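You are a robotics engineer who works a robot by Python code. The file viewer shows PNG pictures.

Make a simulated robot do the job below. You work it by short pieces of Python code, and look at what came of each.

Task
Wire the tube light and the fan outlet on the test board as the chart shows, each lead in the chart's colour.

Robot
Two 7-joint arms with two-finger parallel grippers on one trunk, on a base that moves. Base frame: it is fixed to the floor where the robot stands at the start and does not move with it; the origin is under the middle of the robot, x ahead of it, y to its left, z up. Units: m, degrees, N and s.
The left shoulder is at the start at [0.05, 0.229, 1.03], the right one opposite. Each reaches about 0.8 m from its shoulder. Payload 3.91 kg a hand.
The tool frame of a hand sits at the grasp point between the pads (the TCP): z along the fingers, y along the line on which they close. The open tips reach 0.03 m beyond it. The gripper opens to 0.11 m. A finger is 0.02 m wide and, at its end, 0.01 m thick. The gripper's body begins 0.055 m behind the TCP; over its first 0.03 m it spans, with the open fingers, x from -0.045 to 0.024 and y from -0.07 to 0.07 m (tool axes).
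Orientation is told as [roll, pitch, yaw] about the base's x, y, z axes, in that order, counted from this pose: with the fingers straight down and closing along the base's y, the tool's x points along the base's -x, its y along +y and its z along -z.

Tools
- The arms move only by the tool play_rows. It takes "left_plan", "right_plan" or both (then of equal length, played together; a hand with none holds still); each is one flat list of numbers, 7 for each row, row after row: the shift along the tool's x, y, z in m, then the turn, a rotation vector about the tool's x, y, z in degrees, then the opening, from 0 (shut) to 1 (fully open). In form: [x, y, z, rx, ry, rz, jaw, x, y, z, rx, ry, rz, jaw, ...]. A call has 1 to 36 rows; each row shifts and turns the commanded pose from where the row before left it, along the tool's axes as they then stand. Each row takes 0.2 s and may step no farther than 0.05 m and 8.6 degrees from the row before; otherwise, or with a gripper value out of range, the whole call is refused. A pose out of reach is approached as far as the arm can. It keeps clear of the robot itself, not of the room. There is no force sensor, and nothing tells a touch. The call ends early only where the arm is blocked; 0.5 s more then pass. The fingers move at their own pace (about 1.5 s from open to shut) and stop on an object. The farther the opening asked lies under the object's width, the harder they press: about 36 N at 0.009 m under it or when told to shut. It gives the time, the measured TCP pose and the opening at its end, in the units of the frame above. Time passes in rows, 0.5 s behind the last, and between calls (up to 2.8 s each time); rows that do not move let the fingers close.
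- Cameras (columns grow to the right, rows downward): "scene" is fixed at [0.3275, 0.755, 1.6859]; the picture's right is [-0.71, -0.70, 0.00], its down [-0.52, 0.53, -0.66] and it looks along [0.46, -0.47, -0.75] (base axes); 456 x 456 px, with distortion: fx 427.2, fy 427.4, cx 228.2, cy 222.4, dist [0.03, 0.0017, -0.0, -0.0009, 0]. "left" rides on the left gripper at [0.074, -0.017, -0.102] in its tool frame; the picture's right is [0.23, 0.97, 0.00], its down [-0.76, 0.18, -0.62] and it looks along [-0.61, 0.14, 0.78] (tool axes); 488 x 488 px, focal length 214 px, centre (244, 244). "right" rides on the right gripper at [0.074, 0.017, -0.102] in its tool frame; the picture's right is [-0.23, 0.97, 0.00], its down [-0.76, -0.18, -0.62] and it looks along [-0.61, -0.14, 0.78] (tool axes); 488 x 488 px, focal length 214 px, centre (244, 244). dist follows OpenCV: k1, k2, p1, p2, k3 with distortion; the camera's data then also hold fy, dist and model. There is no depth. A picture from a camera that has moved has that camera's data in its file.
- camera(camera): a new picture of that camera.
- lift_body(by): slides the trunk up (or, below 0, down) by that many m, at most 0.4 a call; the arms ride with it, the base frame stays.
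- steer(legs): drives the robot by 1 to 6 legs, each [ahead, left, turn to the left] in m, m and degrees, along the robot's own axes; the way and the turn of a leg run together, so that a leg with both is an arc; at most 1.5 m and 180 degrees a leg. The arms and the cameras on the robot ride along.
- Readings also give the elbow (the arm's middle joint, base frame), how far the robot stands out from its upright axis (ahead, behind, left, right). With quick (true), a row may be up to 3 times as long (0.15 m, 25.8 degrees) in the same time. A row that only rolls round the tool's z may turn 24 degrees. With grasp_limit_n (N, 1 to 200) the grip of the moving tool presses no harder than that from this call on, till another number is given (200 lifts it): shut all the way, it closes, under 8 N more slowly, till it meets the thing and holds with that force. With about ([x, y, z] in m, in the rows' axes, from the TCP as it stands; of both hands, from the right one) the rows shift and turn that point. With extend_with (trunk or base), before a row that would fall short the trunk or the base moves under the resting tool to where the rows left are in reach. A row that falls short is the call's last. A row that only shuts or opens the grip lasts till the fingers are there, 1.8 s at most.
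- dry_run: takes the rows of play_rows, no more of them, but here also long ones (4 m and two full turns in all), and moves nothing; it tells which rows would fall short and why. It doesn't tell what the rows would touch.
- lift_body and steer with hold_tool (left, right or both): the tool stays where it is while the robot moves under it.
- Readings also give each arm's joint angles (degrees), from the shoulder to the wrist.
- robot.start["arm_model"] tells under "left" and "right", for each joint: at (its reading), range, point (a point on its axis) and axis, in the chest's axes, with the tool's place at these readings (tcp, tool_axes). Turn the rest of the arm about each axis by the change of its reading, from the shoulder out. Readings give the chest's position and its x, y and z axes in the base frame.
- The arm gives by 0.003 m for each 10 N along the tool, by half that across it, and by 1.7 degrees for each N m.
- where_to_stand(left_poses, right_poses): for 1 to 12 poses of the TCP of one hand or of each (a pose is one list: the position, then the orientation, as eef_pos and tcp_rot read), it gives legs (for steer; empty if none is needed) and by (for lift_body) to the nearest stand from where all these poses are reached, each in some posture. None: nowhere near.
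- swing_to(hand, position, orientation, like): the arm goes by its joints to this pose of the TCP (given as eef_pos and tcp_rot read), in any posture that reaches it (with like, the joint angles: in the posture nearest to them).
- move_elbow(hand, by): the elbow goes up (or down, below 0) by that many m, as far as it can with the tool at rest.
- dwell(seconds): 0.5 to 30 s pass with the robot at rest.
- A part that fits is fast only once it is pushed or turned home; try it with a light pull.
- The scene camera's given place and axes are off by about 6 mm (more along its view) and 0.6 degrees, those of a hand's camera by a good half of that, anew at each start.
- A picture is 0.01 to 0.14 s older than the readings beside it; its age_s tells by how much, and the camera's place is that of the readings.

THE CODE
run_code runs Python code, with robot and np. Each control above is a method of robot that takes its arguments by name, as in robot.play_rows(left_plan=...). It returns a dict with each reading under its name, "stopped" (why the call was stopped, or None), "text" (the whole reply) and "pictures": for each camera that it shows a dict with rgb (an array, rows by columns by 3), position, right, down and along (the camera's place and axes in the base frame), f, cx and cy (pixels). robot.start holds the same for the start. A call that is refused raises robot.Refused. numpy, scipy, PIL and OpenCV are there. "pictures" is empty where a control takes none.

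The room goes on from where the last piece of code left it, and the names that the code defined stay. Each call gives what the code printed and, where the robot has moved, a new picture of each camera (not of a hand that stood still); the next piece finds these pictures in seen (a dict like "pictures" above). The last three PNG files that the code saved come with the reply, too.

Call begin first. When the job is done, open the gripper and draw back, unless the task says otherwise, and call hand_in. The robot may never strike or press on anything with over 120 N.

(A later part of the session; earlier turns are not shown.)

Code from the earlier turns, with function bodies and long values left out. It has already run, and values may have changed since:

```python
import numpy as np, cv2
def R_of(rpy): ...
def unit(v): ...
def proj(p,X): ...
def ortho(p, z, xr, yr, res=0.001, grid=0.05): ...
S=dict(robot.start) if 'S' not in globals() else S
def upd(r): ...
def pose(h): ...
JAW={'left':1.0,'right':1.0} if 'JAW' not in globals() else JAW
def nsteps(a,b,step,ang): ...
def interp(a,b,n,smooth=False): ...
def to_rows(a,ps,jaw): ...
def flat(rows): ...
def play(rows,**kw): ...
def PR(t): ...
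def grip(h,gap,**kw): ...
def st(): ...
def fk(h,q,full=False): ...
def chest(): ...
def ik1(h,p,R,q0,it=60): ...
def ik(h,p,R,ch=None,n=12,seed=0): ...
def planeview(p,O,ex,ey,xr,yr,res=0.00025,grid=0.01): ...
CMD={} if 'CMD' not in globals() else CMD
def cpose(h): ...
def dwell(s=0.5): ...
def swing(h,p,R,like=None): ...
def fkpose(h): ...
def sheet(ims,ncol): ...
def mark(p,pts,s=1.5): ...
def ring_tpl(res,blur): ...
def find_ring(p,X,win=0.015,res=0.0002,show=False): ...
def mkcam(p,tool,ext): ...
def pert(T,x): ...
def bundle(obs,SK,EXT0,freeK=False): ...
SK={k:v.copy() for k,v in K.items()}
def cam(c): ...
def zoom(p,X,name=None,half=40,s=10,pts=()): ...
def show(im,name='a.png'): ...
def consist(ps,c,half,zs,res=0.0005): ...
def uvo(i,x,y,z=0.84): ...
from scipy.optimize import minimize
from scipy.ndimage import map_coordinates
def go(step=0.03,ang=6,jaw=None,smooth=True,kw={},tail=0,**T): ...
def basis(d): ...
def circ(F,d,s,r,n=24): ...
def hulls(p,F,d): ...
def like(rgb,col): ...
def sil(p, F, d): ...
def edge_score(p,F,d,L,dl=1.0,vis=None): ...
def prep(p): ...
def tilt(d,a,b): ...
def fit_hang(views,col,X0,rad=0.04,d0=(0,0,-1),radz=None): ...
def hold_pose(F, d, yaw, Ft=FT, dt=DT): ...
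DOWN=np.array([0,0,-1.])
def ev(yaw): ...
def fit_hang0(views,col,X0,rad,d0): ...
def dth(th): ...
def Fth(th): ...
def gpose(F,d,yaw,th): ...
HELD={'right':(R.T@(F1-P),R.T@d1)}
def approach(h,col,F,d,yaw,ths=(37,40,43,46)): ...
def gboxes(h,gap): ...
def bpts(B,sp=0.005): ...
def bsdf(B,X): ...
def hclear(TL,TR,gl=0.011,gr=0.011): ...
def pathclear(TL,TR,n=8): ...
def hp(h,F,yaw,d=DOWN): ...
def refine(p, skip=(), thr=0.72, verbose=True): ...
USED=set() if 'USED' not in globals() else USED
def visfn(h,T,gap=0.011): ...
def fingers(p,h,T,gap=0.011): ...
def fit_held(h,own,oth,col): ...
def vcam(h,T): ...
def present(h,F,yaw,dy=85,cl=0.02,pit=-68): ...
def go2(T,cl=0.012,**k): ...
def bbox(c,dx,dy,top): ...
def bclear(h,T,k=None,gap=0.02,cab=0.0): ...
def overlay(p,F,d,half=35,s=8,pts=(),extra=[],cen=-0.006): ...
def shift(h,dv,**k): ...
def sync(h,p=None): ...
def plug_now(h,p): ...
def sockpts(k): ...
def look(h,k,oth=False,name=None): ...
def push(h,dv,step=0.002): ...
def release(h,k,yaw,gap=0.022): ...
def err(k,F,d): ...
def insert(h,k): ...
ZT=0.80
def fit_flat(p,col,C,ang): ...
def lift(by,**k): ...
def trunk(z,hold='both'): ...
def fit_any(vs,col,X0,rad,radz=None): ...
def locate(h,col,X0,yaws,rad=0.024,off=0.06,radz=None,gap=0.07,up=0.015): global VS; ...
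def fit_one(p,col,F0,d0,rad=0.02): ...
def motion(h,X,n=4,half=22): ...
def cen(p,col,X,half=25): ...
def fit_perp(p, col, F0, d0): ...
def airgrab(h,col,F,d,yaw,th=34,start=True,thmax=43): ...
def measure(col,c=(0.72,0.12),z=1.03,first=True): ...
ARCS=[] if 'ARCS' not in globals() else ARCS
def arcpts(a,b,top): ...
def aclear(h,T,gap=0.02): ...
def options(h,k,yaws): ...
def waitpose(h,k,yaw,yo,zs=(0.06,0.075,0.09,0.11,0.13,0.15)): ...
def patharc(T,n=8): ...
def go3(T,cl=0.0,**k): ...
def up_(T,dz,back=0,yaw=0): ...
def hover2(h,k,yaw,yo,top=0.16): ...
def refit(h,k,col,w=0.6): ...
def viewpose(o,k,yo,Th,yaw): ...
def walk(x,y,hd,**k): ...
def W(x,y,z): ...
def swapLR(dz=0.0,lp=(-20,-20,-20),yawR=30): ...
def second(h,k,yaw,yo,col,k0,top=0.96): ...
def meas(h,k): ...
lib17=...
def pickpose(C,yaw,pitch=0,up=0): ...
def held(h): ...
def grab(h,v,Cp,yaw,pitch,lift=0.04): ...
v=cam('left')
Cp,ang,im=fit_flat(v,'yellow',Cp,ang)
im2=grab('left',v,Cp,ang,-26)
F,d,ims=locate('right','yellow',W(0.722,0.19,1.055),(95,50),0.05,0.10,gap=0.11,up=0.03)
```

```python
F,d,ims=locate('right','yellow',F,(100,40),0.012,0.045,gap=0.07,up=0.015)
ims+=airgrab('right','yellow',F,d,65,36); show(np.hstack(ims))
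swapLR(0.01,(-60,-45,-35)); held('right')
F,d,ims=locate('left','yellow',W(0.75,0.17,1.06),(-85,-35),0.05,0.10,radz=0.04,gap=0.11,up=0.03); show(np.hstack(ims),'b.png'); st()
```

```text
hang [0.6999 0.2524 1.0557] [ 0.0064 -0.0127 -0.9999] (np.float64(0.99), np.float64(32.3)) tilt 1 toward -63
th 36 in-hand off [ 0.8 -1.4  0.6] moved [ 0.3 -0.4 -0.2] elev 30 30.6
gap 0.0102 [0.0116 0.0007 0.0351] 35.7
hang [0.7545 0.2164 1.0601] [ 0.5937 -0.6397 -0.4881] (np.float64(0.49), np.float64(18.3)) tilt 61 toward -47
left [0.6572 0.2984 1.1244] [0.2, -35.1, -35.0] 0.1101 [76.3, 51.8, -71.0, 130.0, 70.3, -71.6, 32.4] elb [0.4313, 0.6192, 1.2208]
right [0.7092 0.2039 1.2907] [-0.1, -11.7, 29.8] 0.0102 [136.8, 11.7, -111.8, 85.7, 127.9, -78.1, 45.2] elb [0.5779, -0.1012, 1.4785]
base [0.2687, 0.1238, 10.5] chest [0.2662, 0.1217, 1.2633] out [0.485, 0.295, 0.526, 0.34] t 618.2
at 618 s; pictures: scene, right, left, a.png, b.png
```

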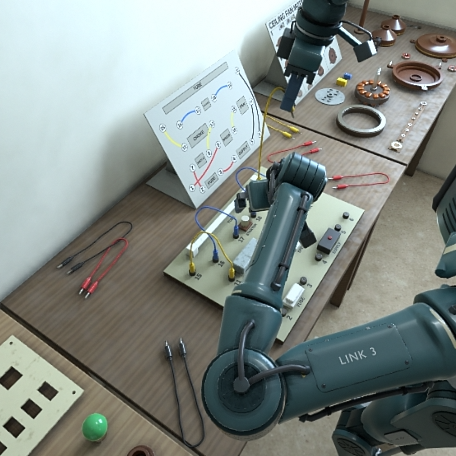

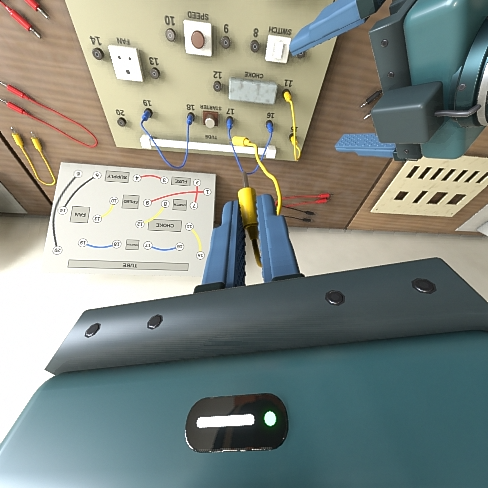

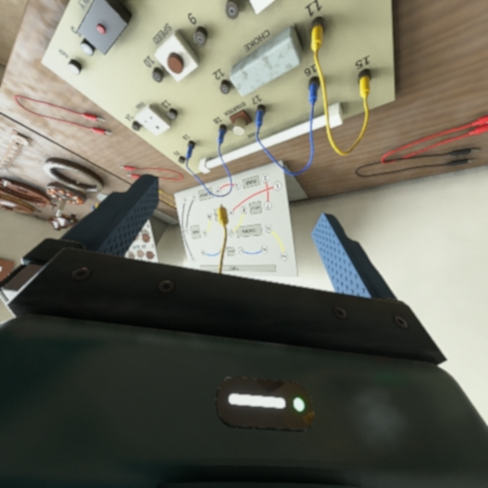

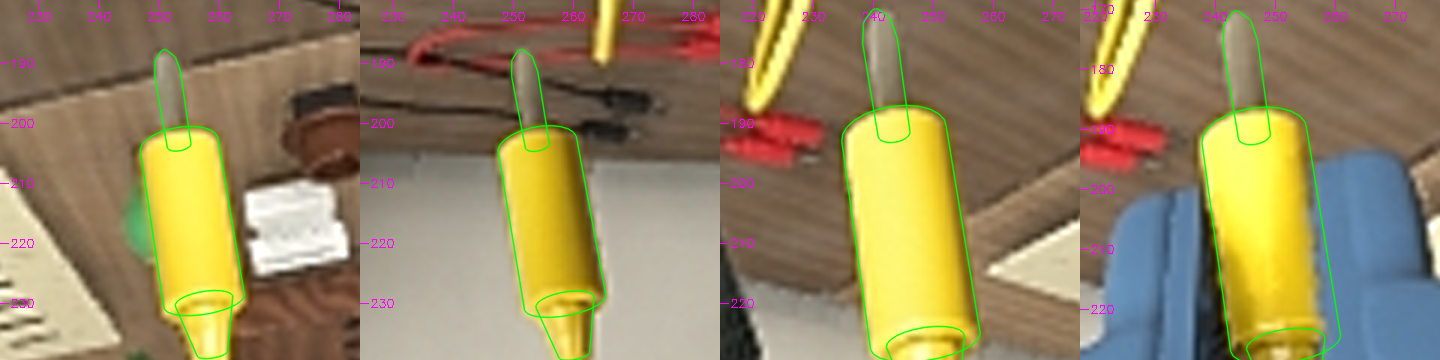

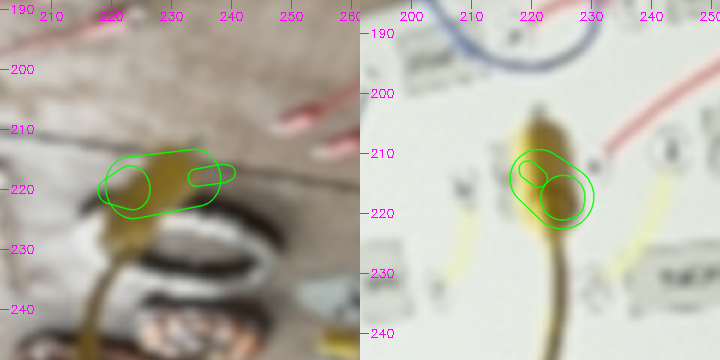

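```python
lib17+=r'''
def inner(p,F,d,L):
    n=unit(np.cross(d,F-p['position'])); X=np.array([F+s*d+t*n for s in(-0.003,-0.009,-0.016,-0.022) for t in(-0.003,0,0.003)]+[F-0.028*d,F-0.032*d])
    u=proj(p,X); return map_coordinates(L,[u[:,1],u[:,0]],order=1).mean()
def fit_any(vs,col,X0,rad,radz=None):
    res=[]; Ls=[like(p['rgb'],col) for p in vs]; [prep(p) for p in vs]
    g=np.arange(-rad,rad+1e-6,0.003); gz=g if radz is None else np.arange(-radz,radz+1e-6,0.003)
    G=np.array(X0)+np.stack(np.meshgrid(g,g,gz),-1).reshape(-1,3); tot=0
    for p,L in zip(vs,Ls):
        sg=0.005*p['f']/np.linalg.norm(X0-p['position']); B=cv2.GaussianBlur(L,(0,0),sg); u=proj(p,G); tot=tot+map_coordinates(B,[u[:,1],u[:,0]],order=1)
    C0=G[np.argmax(tot)]
    def score(C,d,dl): return sum(edge_score(p,C+0.0125*d,d,L,dl)+10*inner(p,C+0.0125*d,d,L) for p,L in zip(vs,Ls))
    ds=[DOWN]+[unit(DOWN+t*ev(a)) for t in(0.35,0.8,1.5) for a in range(0,360,45)]
    for _,d,s0 in sorted([(-score(C0+s*d,d,2.5),tuple(d),s) for d in ds for s in(-0.004,0,0.004)])[:4]:
        d=np.array(d); C=C0+s0*d
        for dl in(2.5,1.5,0.9):
            un=lambda x:(C+x[:3]*0.001,tilt(d,x[3]*0.06,x[4]*0.06))
            s=minimize(lambda x:-score(*un(x),dl),np.zeros(5),method='Nelder-Mead',options=dict(initial_simplex=np.r_[np.zeros((1,5)),np.eye(5)*dl*0.7],xatol=0.03,fatol=0.01,maxfev=350)); C,d=un(s.x)
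        res.append((s.fun,C+0.0125*d,d))
    f,F,d=min(res,key=lambda t:t[0]); return F,d,(round(float(tot.max()/len(vs)),2),round(float(-f/len(vs)),1))
def tl(d): return 'tilt %.0f toward %.0f'%(np.degrees(np.arccos(-d[2])),np.degrees(np.arctan2(d[1],d[0])))
'''
open('lib17.py','w').write(lib17); exec(lib17)
vs=VS+[cam('right')]
F,d,sc=fit_any(vs,'yellow',F,0.025); print(F,d,sc,tl(d)); show(np.hstack([overlay(v,F,d,25,7) for v in vs]))
```

```text
[0.7613 0.2124 1.0579] [ 0.6514 -0.6123 -0.448 ] (0.39, 20.1) tilt 63 toward -43
at 620 s; pictures: a.png
```

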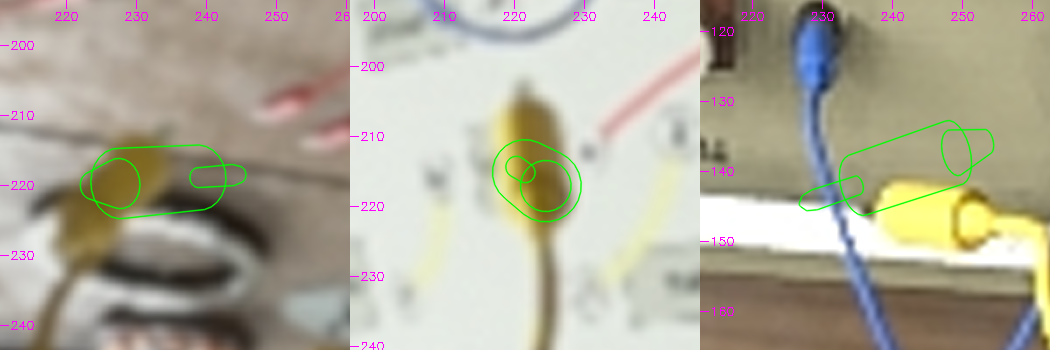

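```python
lib17+=r'''
def settle(h,X,half=40,tmax=30):
    t0=S['time']; fr=[]
    while S['time']-t0<tmax:
        dwell(0.5+0.12*(len(fr)%3)); p=cam(h)
        if not fr: u=np.round(proj(p,X)).astype(int)
        g=cv2.GaussianBlur(p['rgb'][max(0,u[1]-half):u[1]+half,max(0,u[0]-half):u[0]+half].astype(np.float32),(0,0),1.0); fr.append(g/g.mean()*128)
        if len(fr)>=3:
            m=max(np.percentile(np.abs(fr[-1]-f).max(2),99) for f in fr[-3:-1])
            if m<14: break
    print('  still after %.1f s (%.0f)'%(S['time']-t0,m)); return p
def locate(h,col,X0,yaws,rad=0.024,off=0.06,radz=None,gap=0.07,up=0.015,top=False):
    vs=[]; JAW[h]=gap/0.11
    for yaw in yaws:
        go3({h:hold_pose(X0-off*ev(yaw)+[0,0,up],DOWN,yaw)}); vs.append(settle(h,X0+[0,0,0.01],50))
    F,d,sc=fit_any(vs,col,X0+[0,0,0.012],rad,radz); print('hang',F,d,sc,tl(d))
    global VS; VS=vs
    return F,d,[overlay(v,F,d,30,6) for v in vs]
'''
open('lib17.py','w').write(lib17); exec(lib17)
F,d,ims=locate('left','yellow',np.array([0.765,0.215,1.05]),(-20,-100),0.035,0.07,gap=0.11,up=0.04); ims.append(overlay(cam('right'),F,d,30,6)); show(np.hstack(ims))
```

```text
still after 1.8 s (4)
  still after 1.8 s (5)
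hang [0.7628 0.2249 1.0533] [ 0.431  -0.4158 -0.8008] (0.63, 28.0) tilt 37 toward -44
at 628 s; pictures: scene, left, a.png
```

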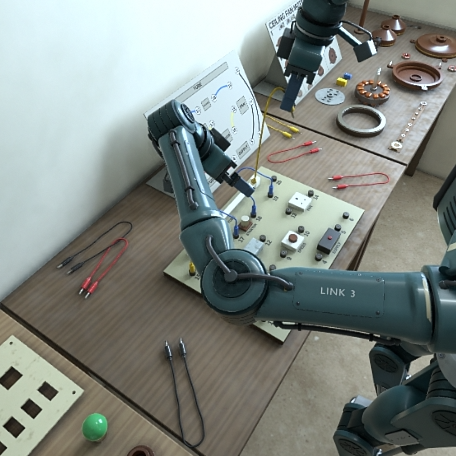

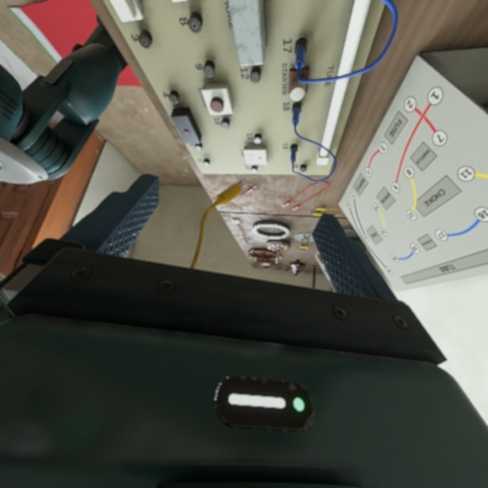

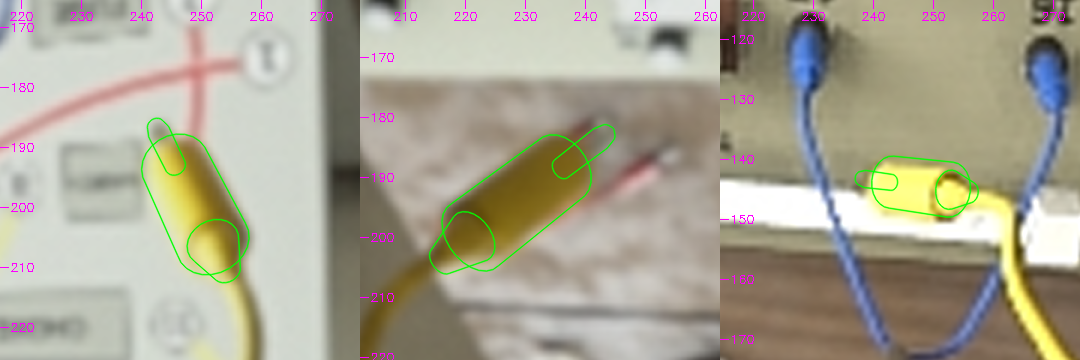

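```python
go3({'left':hold_pose(F-0.07*ev(-60)+[0,0,0.03],DOWN,-60)})
ims=airgrab('left','yellow',F,d,-50,31); show(np.hstack(ims))
ims=measure('yellow',W(0.70,0.14,0),1.04); show(np.hstack(ims),'b.png'); st()
options('left',8,(-60,-40,-20,0,10)); options('right',12,(10,30,50,70,90))
```

```text
th 31 in-hand off [-0.   1.4 -0.4] moved [ 0.7  0.8 -0.2] elev -2 29.8
gap 0.0103 [ 0.0103 -0.0006  0.0343] 30.7
held left [ 0.0105 -0.0011  0.0349] th 30.9 change [ 0.17 -0.49  0.58  0.08] score 32.2
held right [0.0112 0.0004 0.0355] th 35.2 change [-0.33 -0.26  0.46 -0.23] score 24.9
left [0.6925 0.2881 1.1053] [-0.1, -31.1, -32.0] 0.0103 [71.5, 43.4, -68.0, 121.0, 66.9, -77.7, 31.2] elb [0.4617, 0.5934, 1.1949]
right [0.7032 0.1122 1.1042] [0.5, -35.1, 52.6] 0.0102 [121.1, 42.0, -125.6, 127.7, 71.0, -39.5, 52.7] elb [0.6037, -0.2464, 1.3797]
base [0.2687, 0.1238, 10.5] chest [0.2661, 0.1215, 1.2635] out [0.481, 0.295, 0.496, 0.495] t 646.7
left 8 yaw -60 clear 8, arcs 25 (44.0, array([ 45.,  35., -77., 100.,  57., -52.,  -9.]))
left 8 yaw -40 clear 4, arcs 42 (39.0, array([ 42.,  34., -77., 105.,  38., -56.,  22.]))
left 8 yaw -20 clear 1, arcs 55 (37.0, array([ 41.,  31., -79., 107.,  23., -66.,  49.]))
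left 8 yaw 0 clear 0, arcs 78 (37.0, array([ 41.,  25., -81., 106.,  15., -78.,  70.]))
left 8 yaw 10 clear 1, arcs 82 (31.0, array([ 41.,  22., -81., 104.,  13., -84.,  80.]))
right 12 yaw 10 clear 3, arcs 54 (41.0, array([ 53.,  20., -90.,  94.,  19., -74.,  85.]))
right 12 yaw 30 clear 1, arcs 59 (48.0, array([ 54.,  27., -90.,  96.,  23., -60.,  66.]))
right 12 yaw 50 clear 1, arcs 36 (49.0, array([ 57.,  32., -92.,  95.,  36., -45.,  41.]))
right 12 yaw 70 clear 2, arcs 21 (52.0, array([ 61.,  33., -95.,  90.,  62., -35.,   5.]))
right 12 yaw 90 clear 5, arcs 6 (8.0, array([  89.,   19., -139.,   80.,  -22.,   15.,  105.]))
at 647 s; pictures: scene, right, left, a.png, b.png
```

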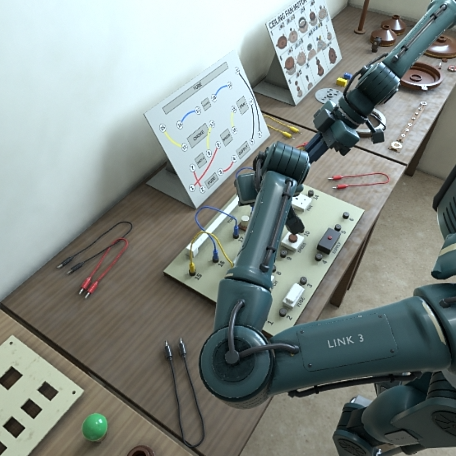

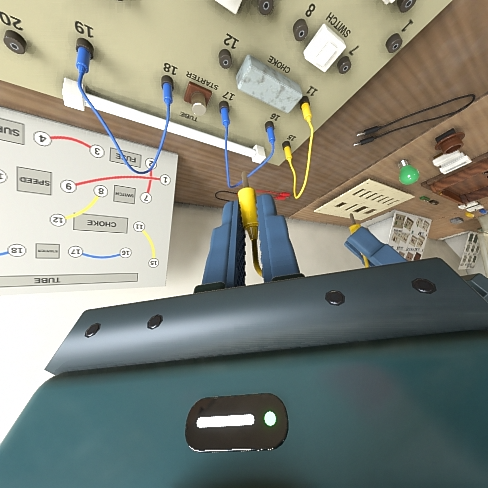

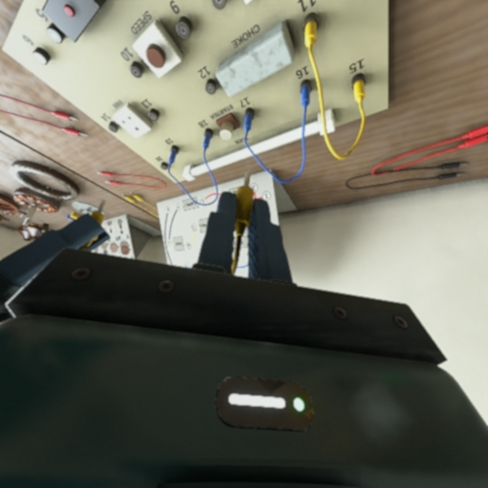

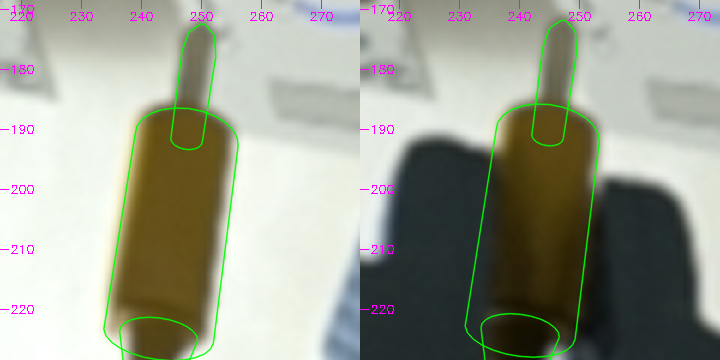

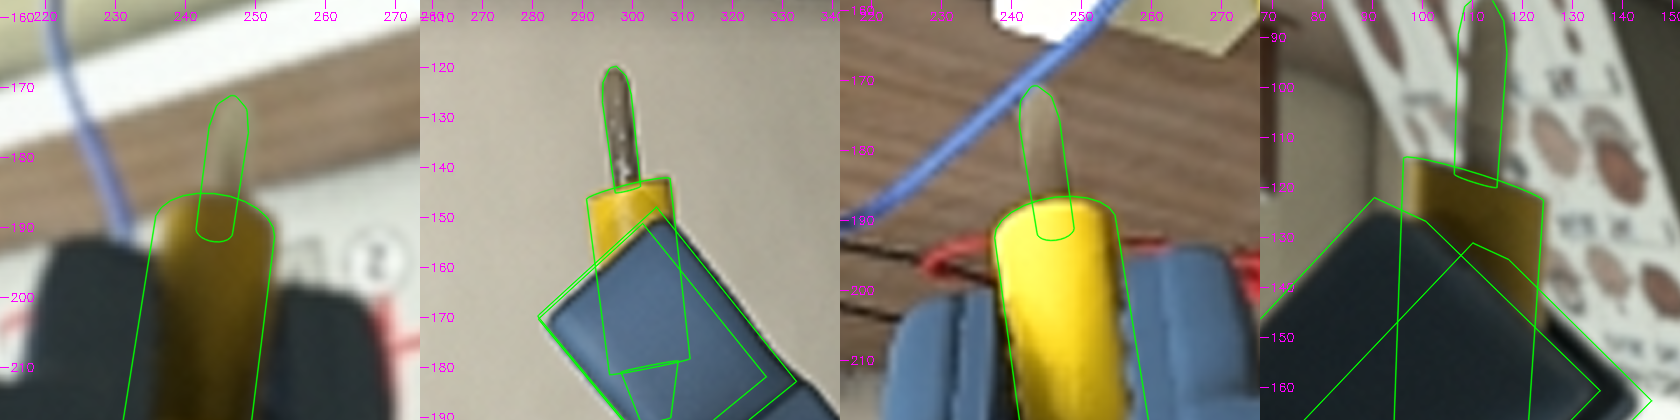

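```python
hover2('right',12,14,-50)
ims=refit('right',12,'yellow'); show(np.hstack(ims),'b.png')
ims=insert('right',12); show(np.hstack(ims)); st()
```

```text
wait [0.7461 0.2738 0.9058] dist 0.125
held right [0.0111 0.0004 0.0359] th 36.3 change [-0.18 -0.27  0.4   0.54] score 21.1
  tip change mm [ 0.07 -0.02  0.23] [9, 10, 12, 13] []
  align [ 0.02 -0.28  2.46] [8, 9, 10, 12, 13]
  enter [ 0.15 -0.05 -3.58] give 0.4
  mid [ 0.16 -0.04 -9.94] give 2.0
  seat height -0.68 give 4.3
  pull: height -0.64 give -1.2 gap 0.0101
left [0.7416 0.2824 0.9409] [-0.2, -30.8, -49.8] 0.0103 [57.5, 36.6, -75.5, 96.7, 65.8, -56.4, -3.6] elb [0.464, 0.5639, 1.126]
right [0.7481 0.1726 0.8656] [0.3, -35.0, 14.1] 0.0101 [80.8, 13.3, -125.6, 94.5, 33.2, -58.3, 109.6] elb [0.6652, -0.0933, 1.2033]
base [0.2687, 0.1238, 10.5] chest [0.2671, 0.1219, 1.2623] out [0.542, 0.295, 0.466, 0.351] t 661.0
at 661 s; pictures: scene, right, left, b.png, a.png
```

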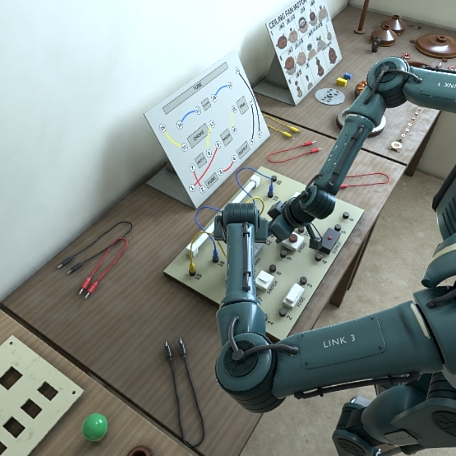

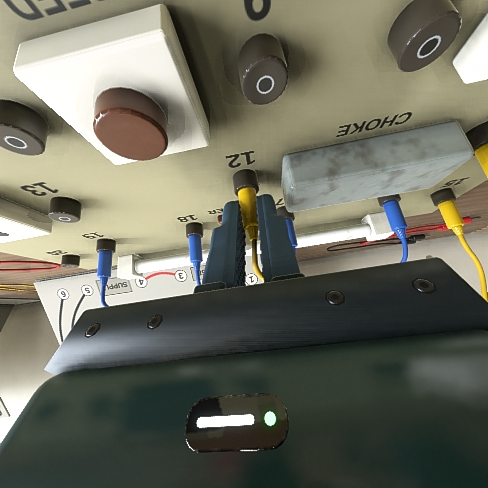

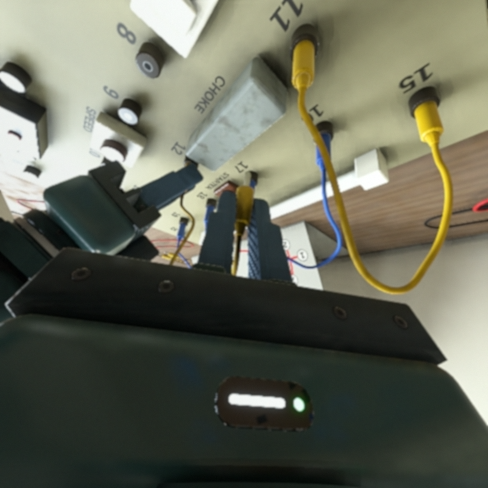

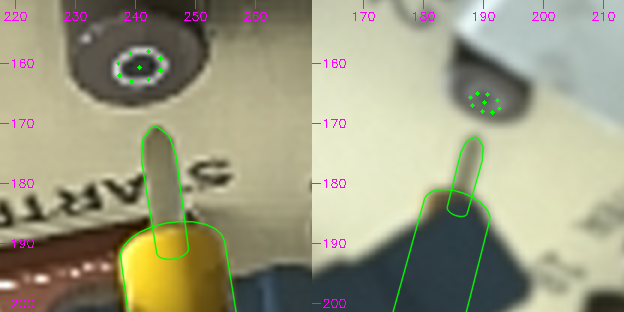

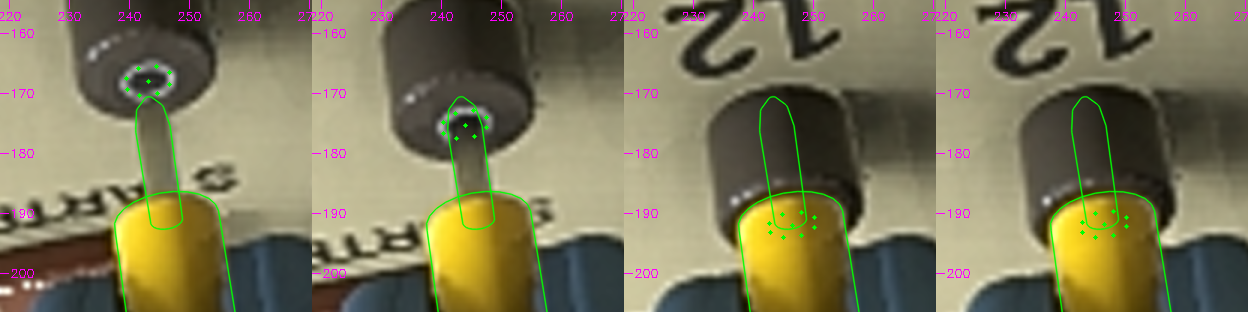

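```python
release('right',12,14,0.017)
go3({'right':([0.67,0.10,0.95],[0,-38,35])})
ims=second('left',8,-58,40,'yellow',12); show(np.hstack(ims),'b.png')
print(bclear('left',hp('left',SK[8],-58),8,0.018))
ims=insert('left',8); show(np.hstack(ims))
```

```text
view [0.647  0.149  0.9212]
held left [ 0.0101 -0.0007  0.0353] th 30.7 change [-0.41 -0.1   0.34 -0.08] score 23.1
  tip change mm [-0.44  0.39  0.36] [7, 8] [2, 3, 4, 8, 9, 10, 13]
0.007624826995704821
  align [0.34 0.02 2.18] [7, 9]
  enter [-0.29 -0.37 -3.42] give 0.6
  mid [-0.36 -0.42 -9.07] give 2.9
  seat height -0.01 give 5.0
  pull: height 0.73 give -0.5 gap 0.0103
at 677 s; pictures: scene, right, left, b.png, a.png
```

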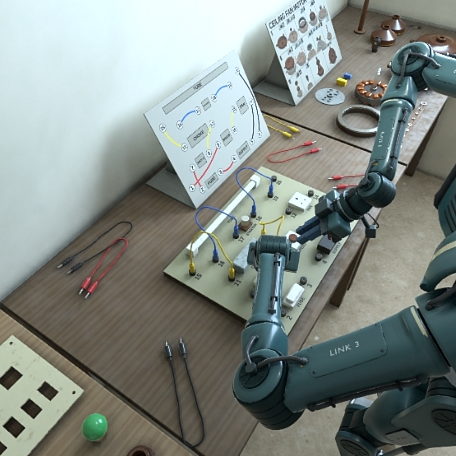

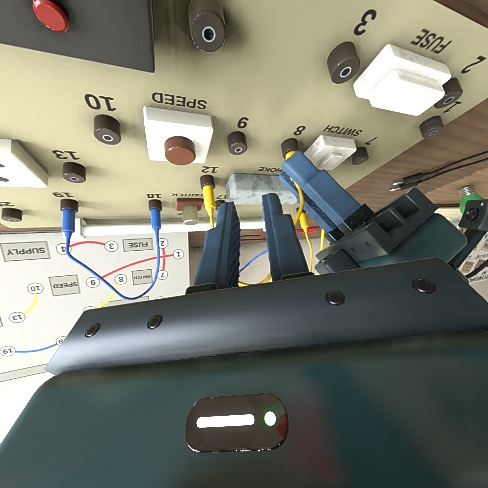

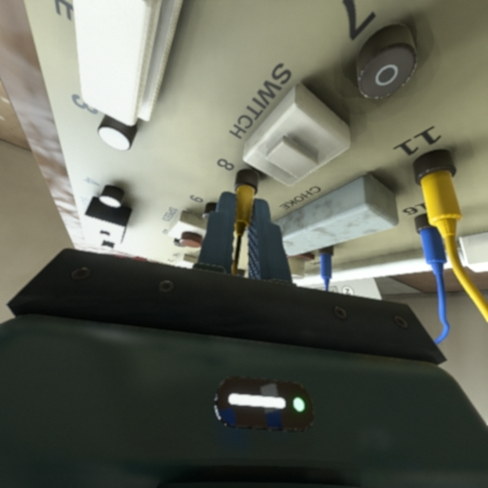

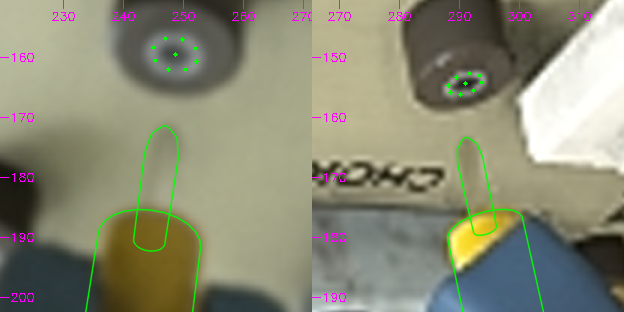

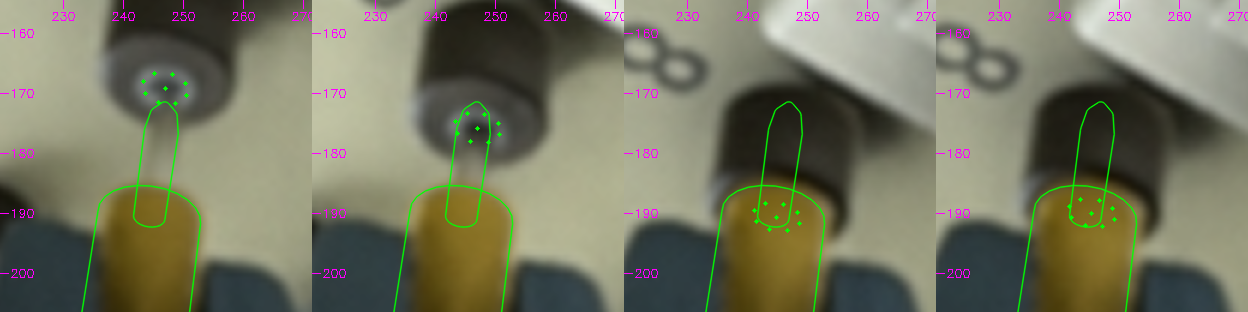

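```python
lib17+=r'''
def release(h,k,yaw,gap=0.018):
    grip(h,gap); USED.add(k); HELD.pop(h)
    shift(h,-0.018*ev(yaw)+[0,0,0.024],step=0.01)
    shift(h,-0.03*ev(yaw)+[0,0,0.045],step=0.02)
'''
open('lib17.py','w').write(lib17); exec(lib17)
release('left',8,-58); ARCS.append((8,12,0.96))
go3({'left':([0.62,0.33,1.08],[0,-25,-35]),'right':([0.65,0.06,1.06],[0,-25,35])})
go3({'right':([0.68,-0.08,1.07],[0,-25,20])})
walk(0.32,-0.04,10.5)
go3({'right':([0.92,-0.26,0.99],[0,-25,5])}); dwell(0.5)
grip('right',0.11); vR=cam('right'); st()
show(ortho(vR,0.8055,(0.84,1.22),(-0.40,0.0),0.0005,0.05))
```

```text
base [0.3201, -0.0431, 10.5] edge distance 0.258 
left [0.6722 0.168  1.0803] [0.1, -25.1, -35.2] 0.0185 [67.0, 55.9, -66.6, 132.6, 71.8, -79.2, 27.6] elb [0.4564, 0.4676, 1.195]
right [ 0.9213 -0.2611  0.9914] [0.0, -25.2, 5.2] 0.1095 [101.3, 53.7, -124.0, 94.7, 72.3, -48.3, 56.1] elb [0.6432, -0.4543, 1.2872]
base [0.3202, -0.0434, 10.5] chest [0.3185, -0.0413, 1.2614] out [0.58, 0.295, 0.541, 0.541] t 688.9
at 689 s; pictures: scene, right, left, a.png
```

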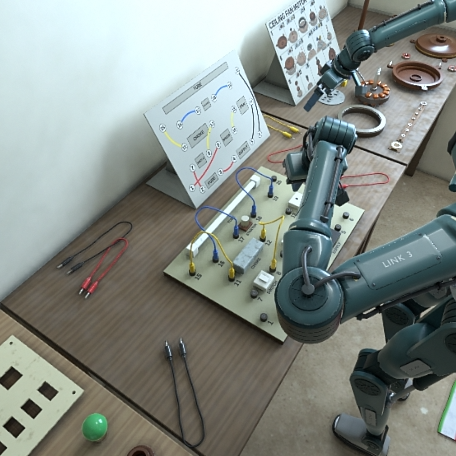

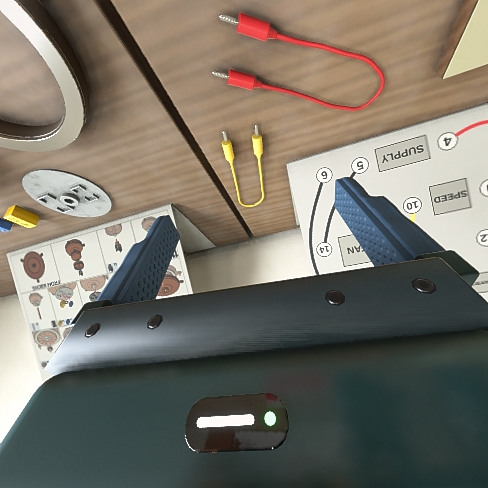

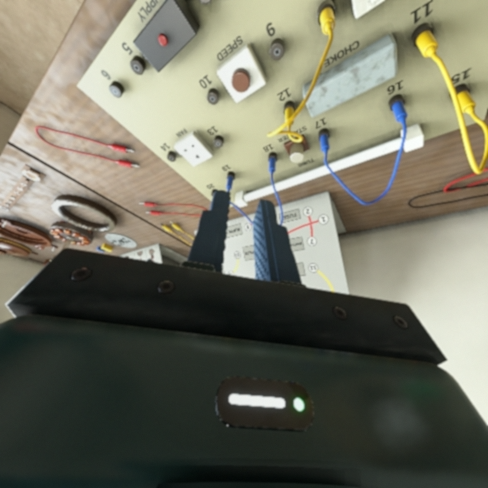

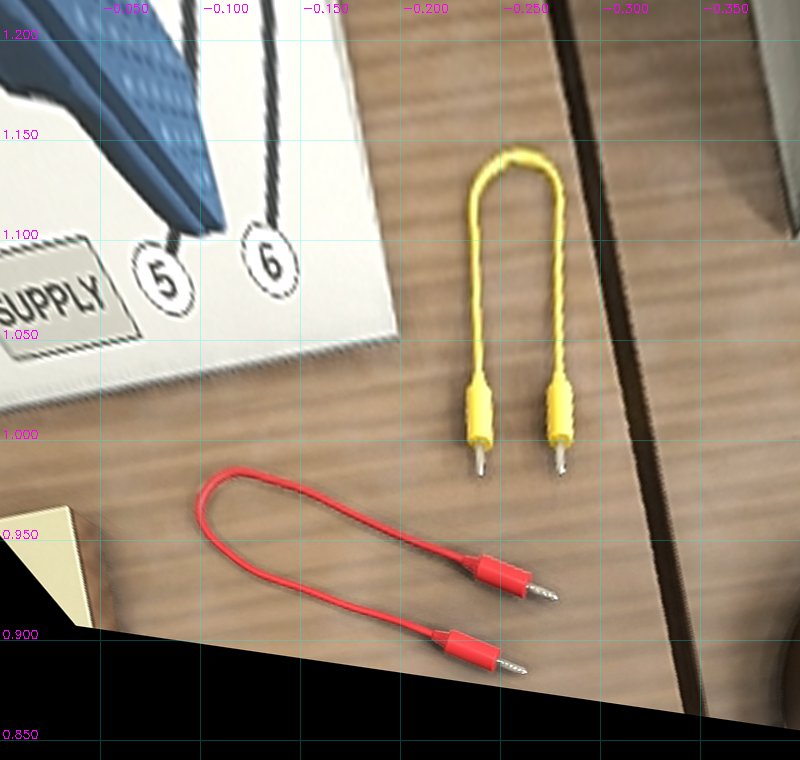

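```python
lib18=r'''
def MW(x,y,z):
    n=ev(100.5); p=np.array([x,y,z]); return W(*(p-2*((p-[0.27,0.061,0])@n)*n))
def swapRL(dz=0.0,lp=(-20,-20,-20),yawL=-9):
    go3({'right':(MW(0.73,0.26,1.27+dz),[0,lp[0],76]),'left':(MW(0.72,0.11,1.13+dz),[0,-30,-39])})
    go3({'right':(MW(0.75,0.27,1.20+dz),[0,lp[1],76]),'left':(MW(0.72,0.08,1.23+dz),[0,-15,-49])})
    go3({'right':(MW(0.75,0.25,1.15+dz),[0,lp[2],76]),'left':(MW(0.72,0.08,1.28+dz),[0,-12,-49])})
    grip('right',0.06)
    go3({'right':(MW(0.71,0.33,1.14+dz),[0,-35,76])})
    go3({'left':(MW(0.71,0.14,1.28+dz),[0,-12,yawL])}); dwell(3.5)
'''
open('lib18.py','w').write(lib18); exec(lib18)
trunk(1.14)
Cp,ang=np.array([1.011,-0.28]),180
print(ik('right',*pickpose(Cp,0,-15),n=1))
JAW['right']=0.026/0.11
go3({'right':pickpose(Cp,0,-15,0.045)}); dwell(0.5)
v=cam('right'); Cp,ang,im=fit_flat(v,'yellow',Cp,ang)
im2=grab('right',v,Cp,ang-180,-15); show(np.hstack([im[:450],im2])); st()
```

```text
[(49.0, array([ 74.,  39., -84.,  53.,  76., -66.,  27.]), array([ 0.683, -0.387,  1.073]))]
flat [ 1.0102 -0.2789  0.8058] 181.2 26.7
gap 0.0104
gap 0.0104
left [0.6722 0.168  1.0805] [-0.1, -25.0, -35.2] 0.0185 [82.9, 51.4, -56.9, 128.0, 91.0, -92.7, 29.5] elb [0.4863, 0.4566, 1.1242]
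right [ 1.0065 -0.2798  0.8705] [-0.3, -14.7, 1.5] 0.0104 [93.3, 38.4, -116.4, 56.9, 98.9, -58.2, 27.3] elb [0.6921, -0.3843, 1.1461]
base [0.3202, -0.0434, 10.5] chest [0.3181, -0.041, 1.1387] out [0.663, 0.295, 0.53, 0.476] t 698.6
at 699 s; pictures: scene, right, a.png
```

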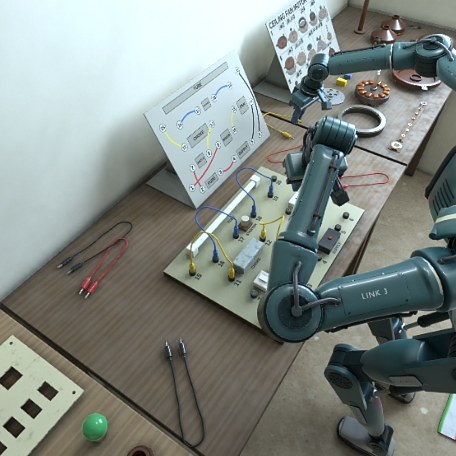

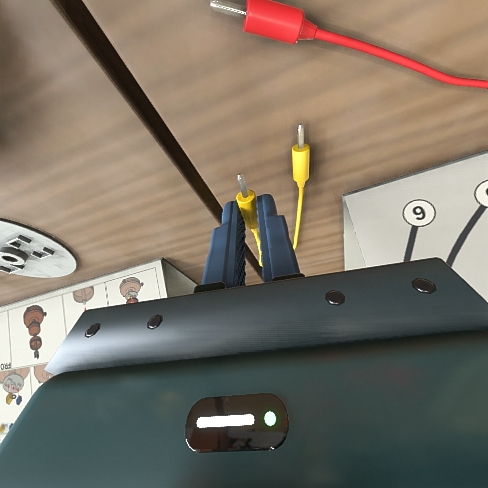

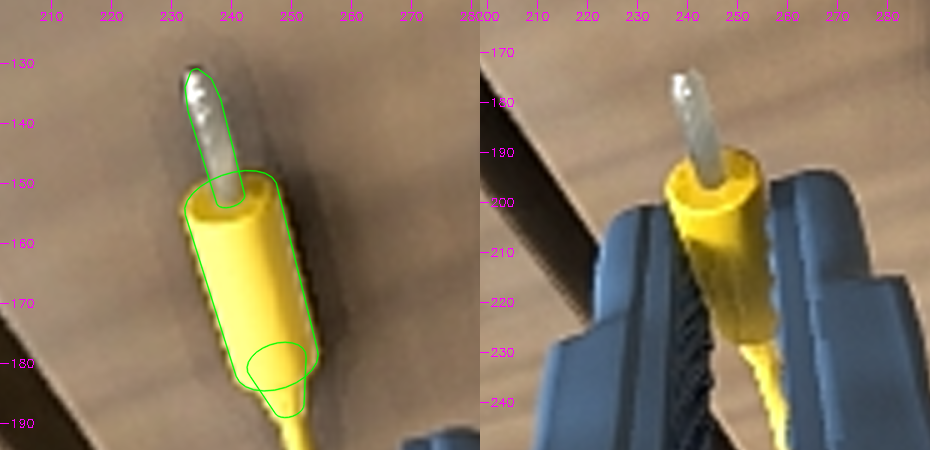

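```python
go3({'right':([1.0,-0.28,1.02],[0,-18,5]),'left':(MW(0.68,-0.10,1.09),[0,-30,-39])},step=0.02); held('right')
trunk(1.27)
go3({'right':([0.96,-0.27,1.22],[0,-22,25])},step=0.02); held('right')
go3({'right':(MW(0.70,0.21,1.32),[0,-22,71])},step=0.02); dwell(2.5); held('right')
F,d,ims=locate('left','yellow',MW(0.755,0.16,1.045),(-74,-29),0.05,0.10,gap=0.11,up=0.03); show(np.hstack(ims),'b.png')
F,d,ims=locate('left','yellow',F,(-80,-15),0.012,0.045,gap=0.07,up=0.015); show(np.hstack(ims)); st()
```

```text
still after 1.8 s (10)
  still after 1.9 s (4)
hang [0.7917 0.044  1.0423] [ 0.0258 -0.0123 -0.9996] (0.7, 32.5) tilt 2 toward -26
  still after 1.8 s (8)
  still after 1.8 s (4)
hang [0.7908 0.0446 1.042 ] [-0.011   0.0205 -0.9997] (0.69, 31.2) tilt 1 toward 118
left [0.7393 0.0599 1.0918] [-0.1, -35.2, -14.9] 0.0697 [67.8, 28.5, -72.5, 123.0, 45.6, -88.8, 60.1] elb [0.56, 0.368, 1.173]
right [ 0.7759 -0.0279  1.3189] [0.0, -21.4, 71.3] 0.0104 [125.0, 33.3, -95.0, 94.8, 119.6, -80.2, 2.6] elb [0.6569, -0.3704, 1.4257]
base [0.3202, -0.0434, 10.5] chest [0.3178, -0.0414, 1.2715] out [0.502, 0.295, 0.424, 0.445] t 727.8
at 728 s; pictures: scene, right, left, b.png, a.png
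```

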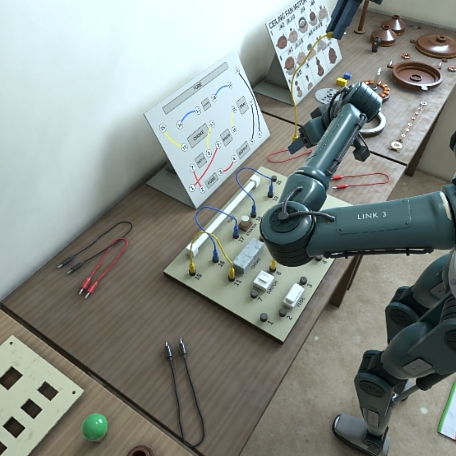

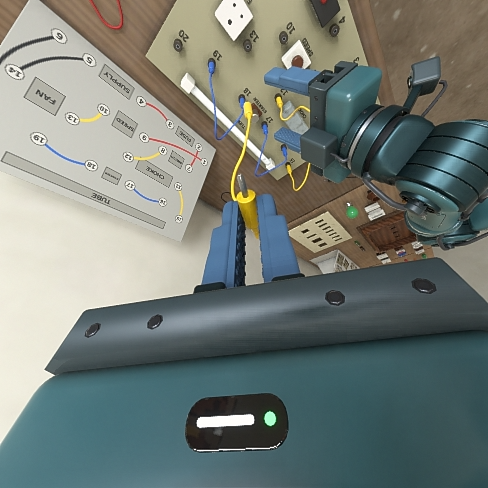

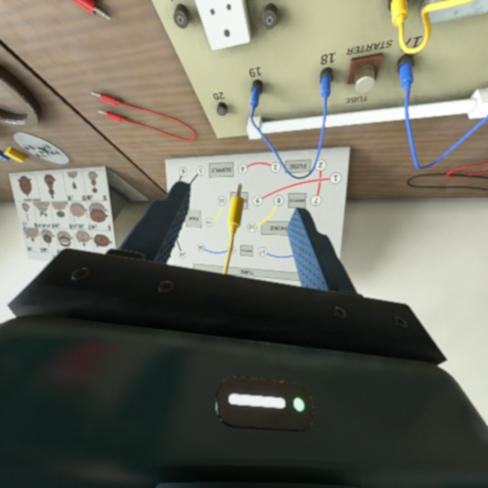

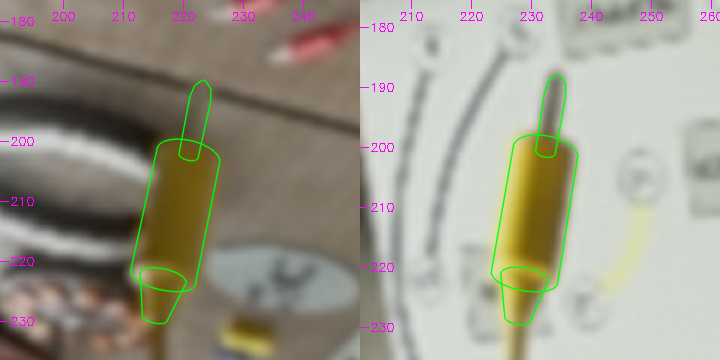

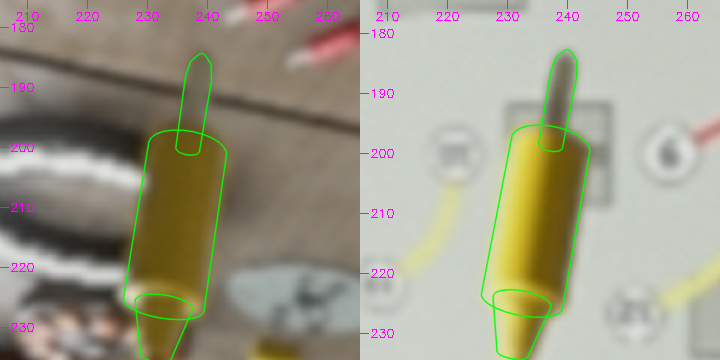

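```python
ims=airgrab('left','yellow',F,d,-35,35); show(np.hstack(ims))
swapRL(0.01); held('left')
F,d,ims=locate('right','yellow',MW(0.75,0.17,1.06),(106,56),0.05,0.10,radz=0.04,gap=0.11,up=0.03)
F,d,ims2=locate('right','yellow',F,(105,40),0.012,0.045,gap=0.07,up=0.015); show(np.hstack(ims+ims2),'b.png'); st()
```

```text
th 35 in-hand off [-0.7  1.6 -0.1] moved [0.1 0.1 0.1] elev 32 28.1
gap 0.0105 [ 0.0099 -0.0006  0.0344] 34.7
  still after 2.3 s (10)
  still after 1.8 s (6)
hang [0.8104 0.0316 1.0446] [-0.0889 -0.1672 -0.9819] (0.78, 37.0) tilt 11 toward -118
  still after 2.9 s (6)
  still after 1.8 s (8)
hang [0.8105 0.0319 1.0458] [-0.0888 -0.1242 -0.9883] (0.77, 42.1) tilt 9 toward -126
left [0.7601 0.0389 1.2904] [-0.1, -11.8, -9.0] 0.0105 [110.6, 14.7, -79.6, 88.0, 99.9, -99.2, 56.3] elb [0.592, 0.3016, 1.3891]
right [ 0.7687 -0.0043  1.0943] [-0.5, -34.8, 40.6] 0.0696 [102.5, 33.8, -109.0, 121.8, 58.8, -58.6, 70.0] elb [0.696, -0.3635, 1.3303]
base [0.3202, -0.0434, 10.5] chest [0.3182, -0.0422, 1.2778] out [0.492, 0.295, 0.35, 0.451] t 760.9
at 761 s; pictures: scene, right, left, a.png, b.png
```

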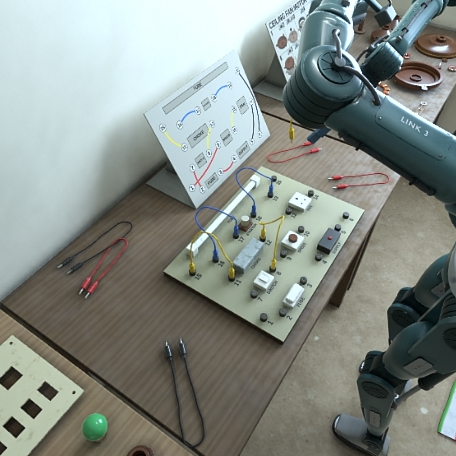

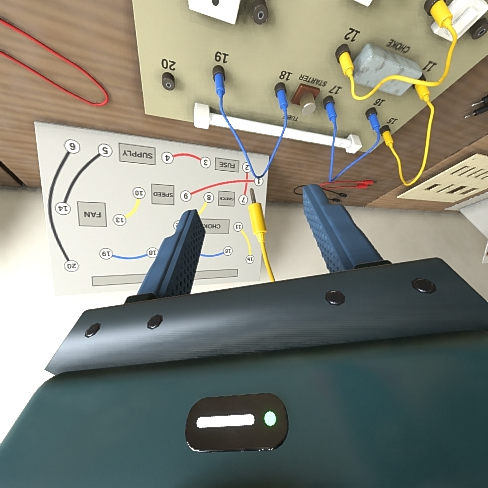

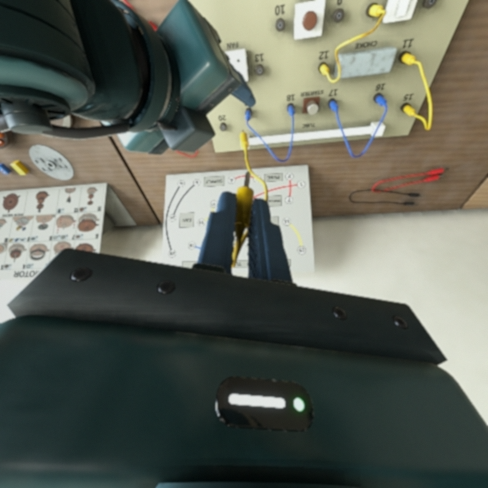

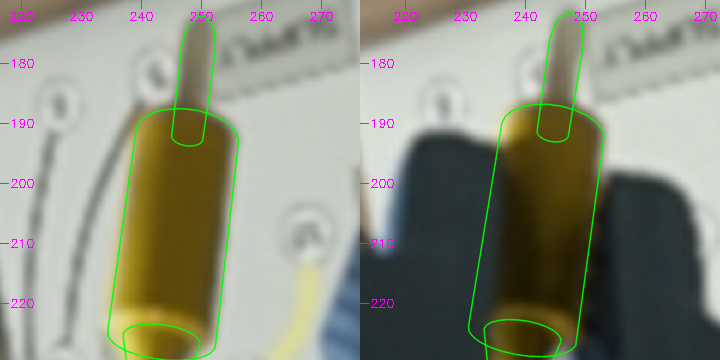

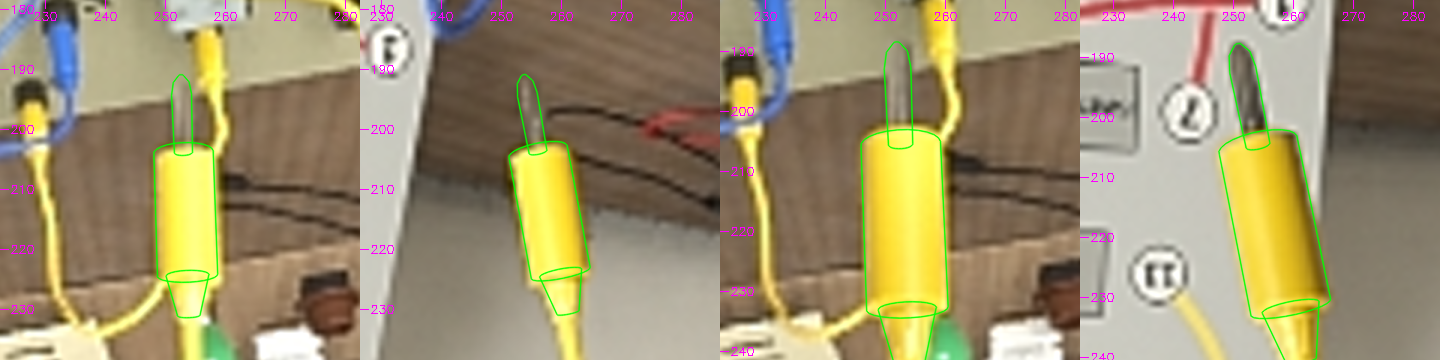

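```python
ims=airgrab('right','yellow',F,d,80,35); show(np.hstack(ims))
lib18+=r'''
def measureL(col,c,z=1.04):
    c3=np.array([c[0],c[1],z])
    go2({'right':hp('right',c3+[0.04,-0.10,0.01],58),'left':(c3+[0.0,0.05,0.19],[0,-22,-24])})
    return measure(col,c,z,False)
'''
open('lib18.py','w').write(lib18); exec(lib18)
ims=measureL('yellow',W(0.70,0.14,0),1.04); show(np.hstack(ims),'b.png'); st()
options('left',10,(-50,-30,-10,10)); options('right',13,(10,30,50,70,90))
```

```text
th 35 in-hand off [ 0.4 -0.6 -1.2] moved [-0.9  0.1  0. ] elev 38 35.0
gap 0.0105 [0.0111 0.0007 0.0333] 35.4
held left [ 0.0113 -0.0011  0.0346] th 34.3 change [ 1.34 -0.47  0.19 -0.2 ] score 32.6
held right [0.0117 0.0002 0.033 ] th 34.8 change [ 0.6  -0.47 -0.33 -0.27] score 23.0
left [0.7419 0.1231 1.1049] [0.0, -34.3, -32.1] 0.0105 [87.6, 47.2, -88.2, 123.2, 68.2, -62.8, 38.1] elb [0.5047, 0.4463, 1.2559]
right [ 0.7547 -0.0527  1.102 ] [0.2, -35.0, 52.6] 0.0104 [110.0, 46.8, -113.6, 127.8, 69.6, -48.3, 48.3] elb [0.6591, -0.4287, 1.3365]
base [0.3202, -0.0434, 10.5] chest [0.3178, -0.0412, 1.2661] out [0.476, 0.295, 0.502, 0.51] t 777.6
left 10 yaw -50 clear 7, arcs 27 (36.0, array([ 47.,  41., -85., 108.,  44., -44.,  13.]))
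left 10 yaw -30 clear 4, arcs 40 (32.0, array([ 43.,  38., -85., 112.,  24., -54.,  44.]))
left 10 yaw -10 clear 1, arcs 56 (32.0, array([ 41.,  33., -85., 112.,  12., -69.,  67.]))
left 10 yaw 10 clear 2, arcs 77 (31.0, array([ 40.,  26., -86., 110.,   8., -84.,  85.]))
right 13 yaw 10 clear 4, arcs 62 (36.0, array([ 50.,  14., -90.,  92.,  16., -79.,  87.]))
right 13 yaw 30 clear 5, arcs 58 (43.0, array([ 51.,  20., -90.,  96.,  19., -66.,  69.]))
right 13 yaw 50 clear 8, arcs 57 (48.0, array([ 53.,  26., -91.,  96.,  30., -51.,  46.]))
right 13 yaw 70 clear 11, arcs 39 (51.0, array([ 57.,  28., -92.,  92.,  50., -41.,  15.]))
right 13 yaw 90 clear 15, arcs 14 None
at 778 s; pictures: scene, right, left, a.png, b.png
```

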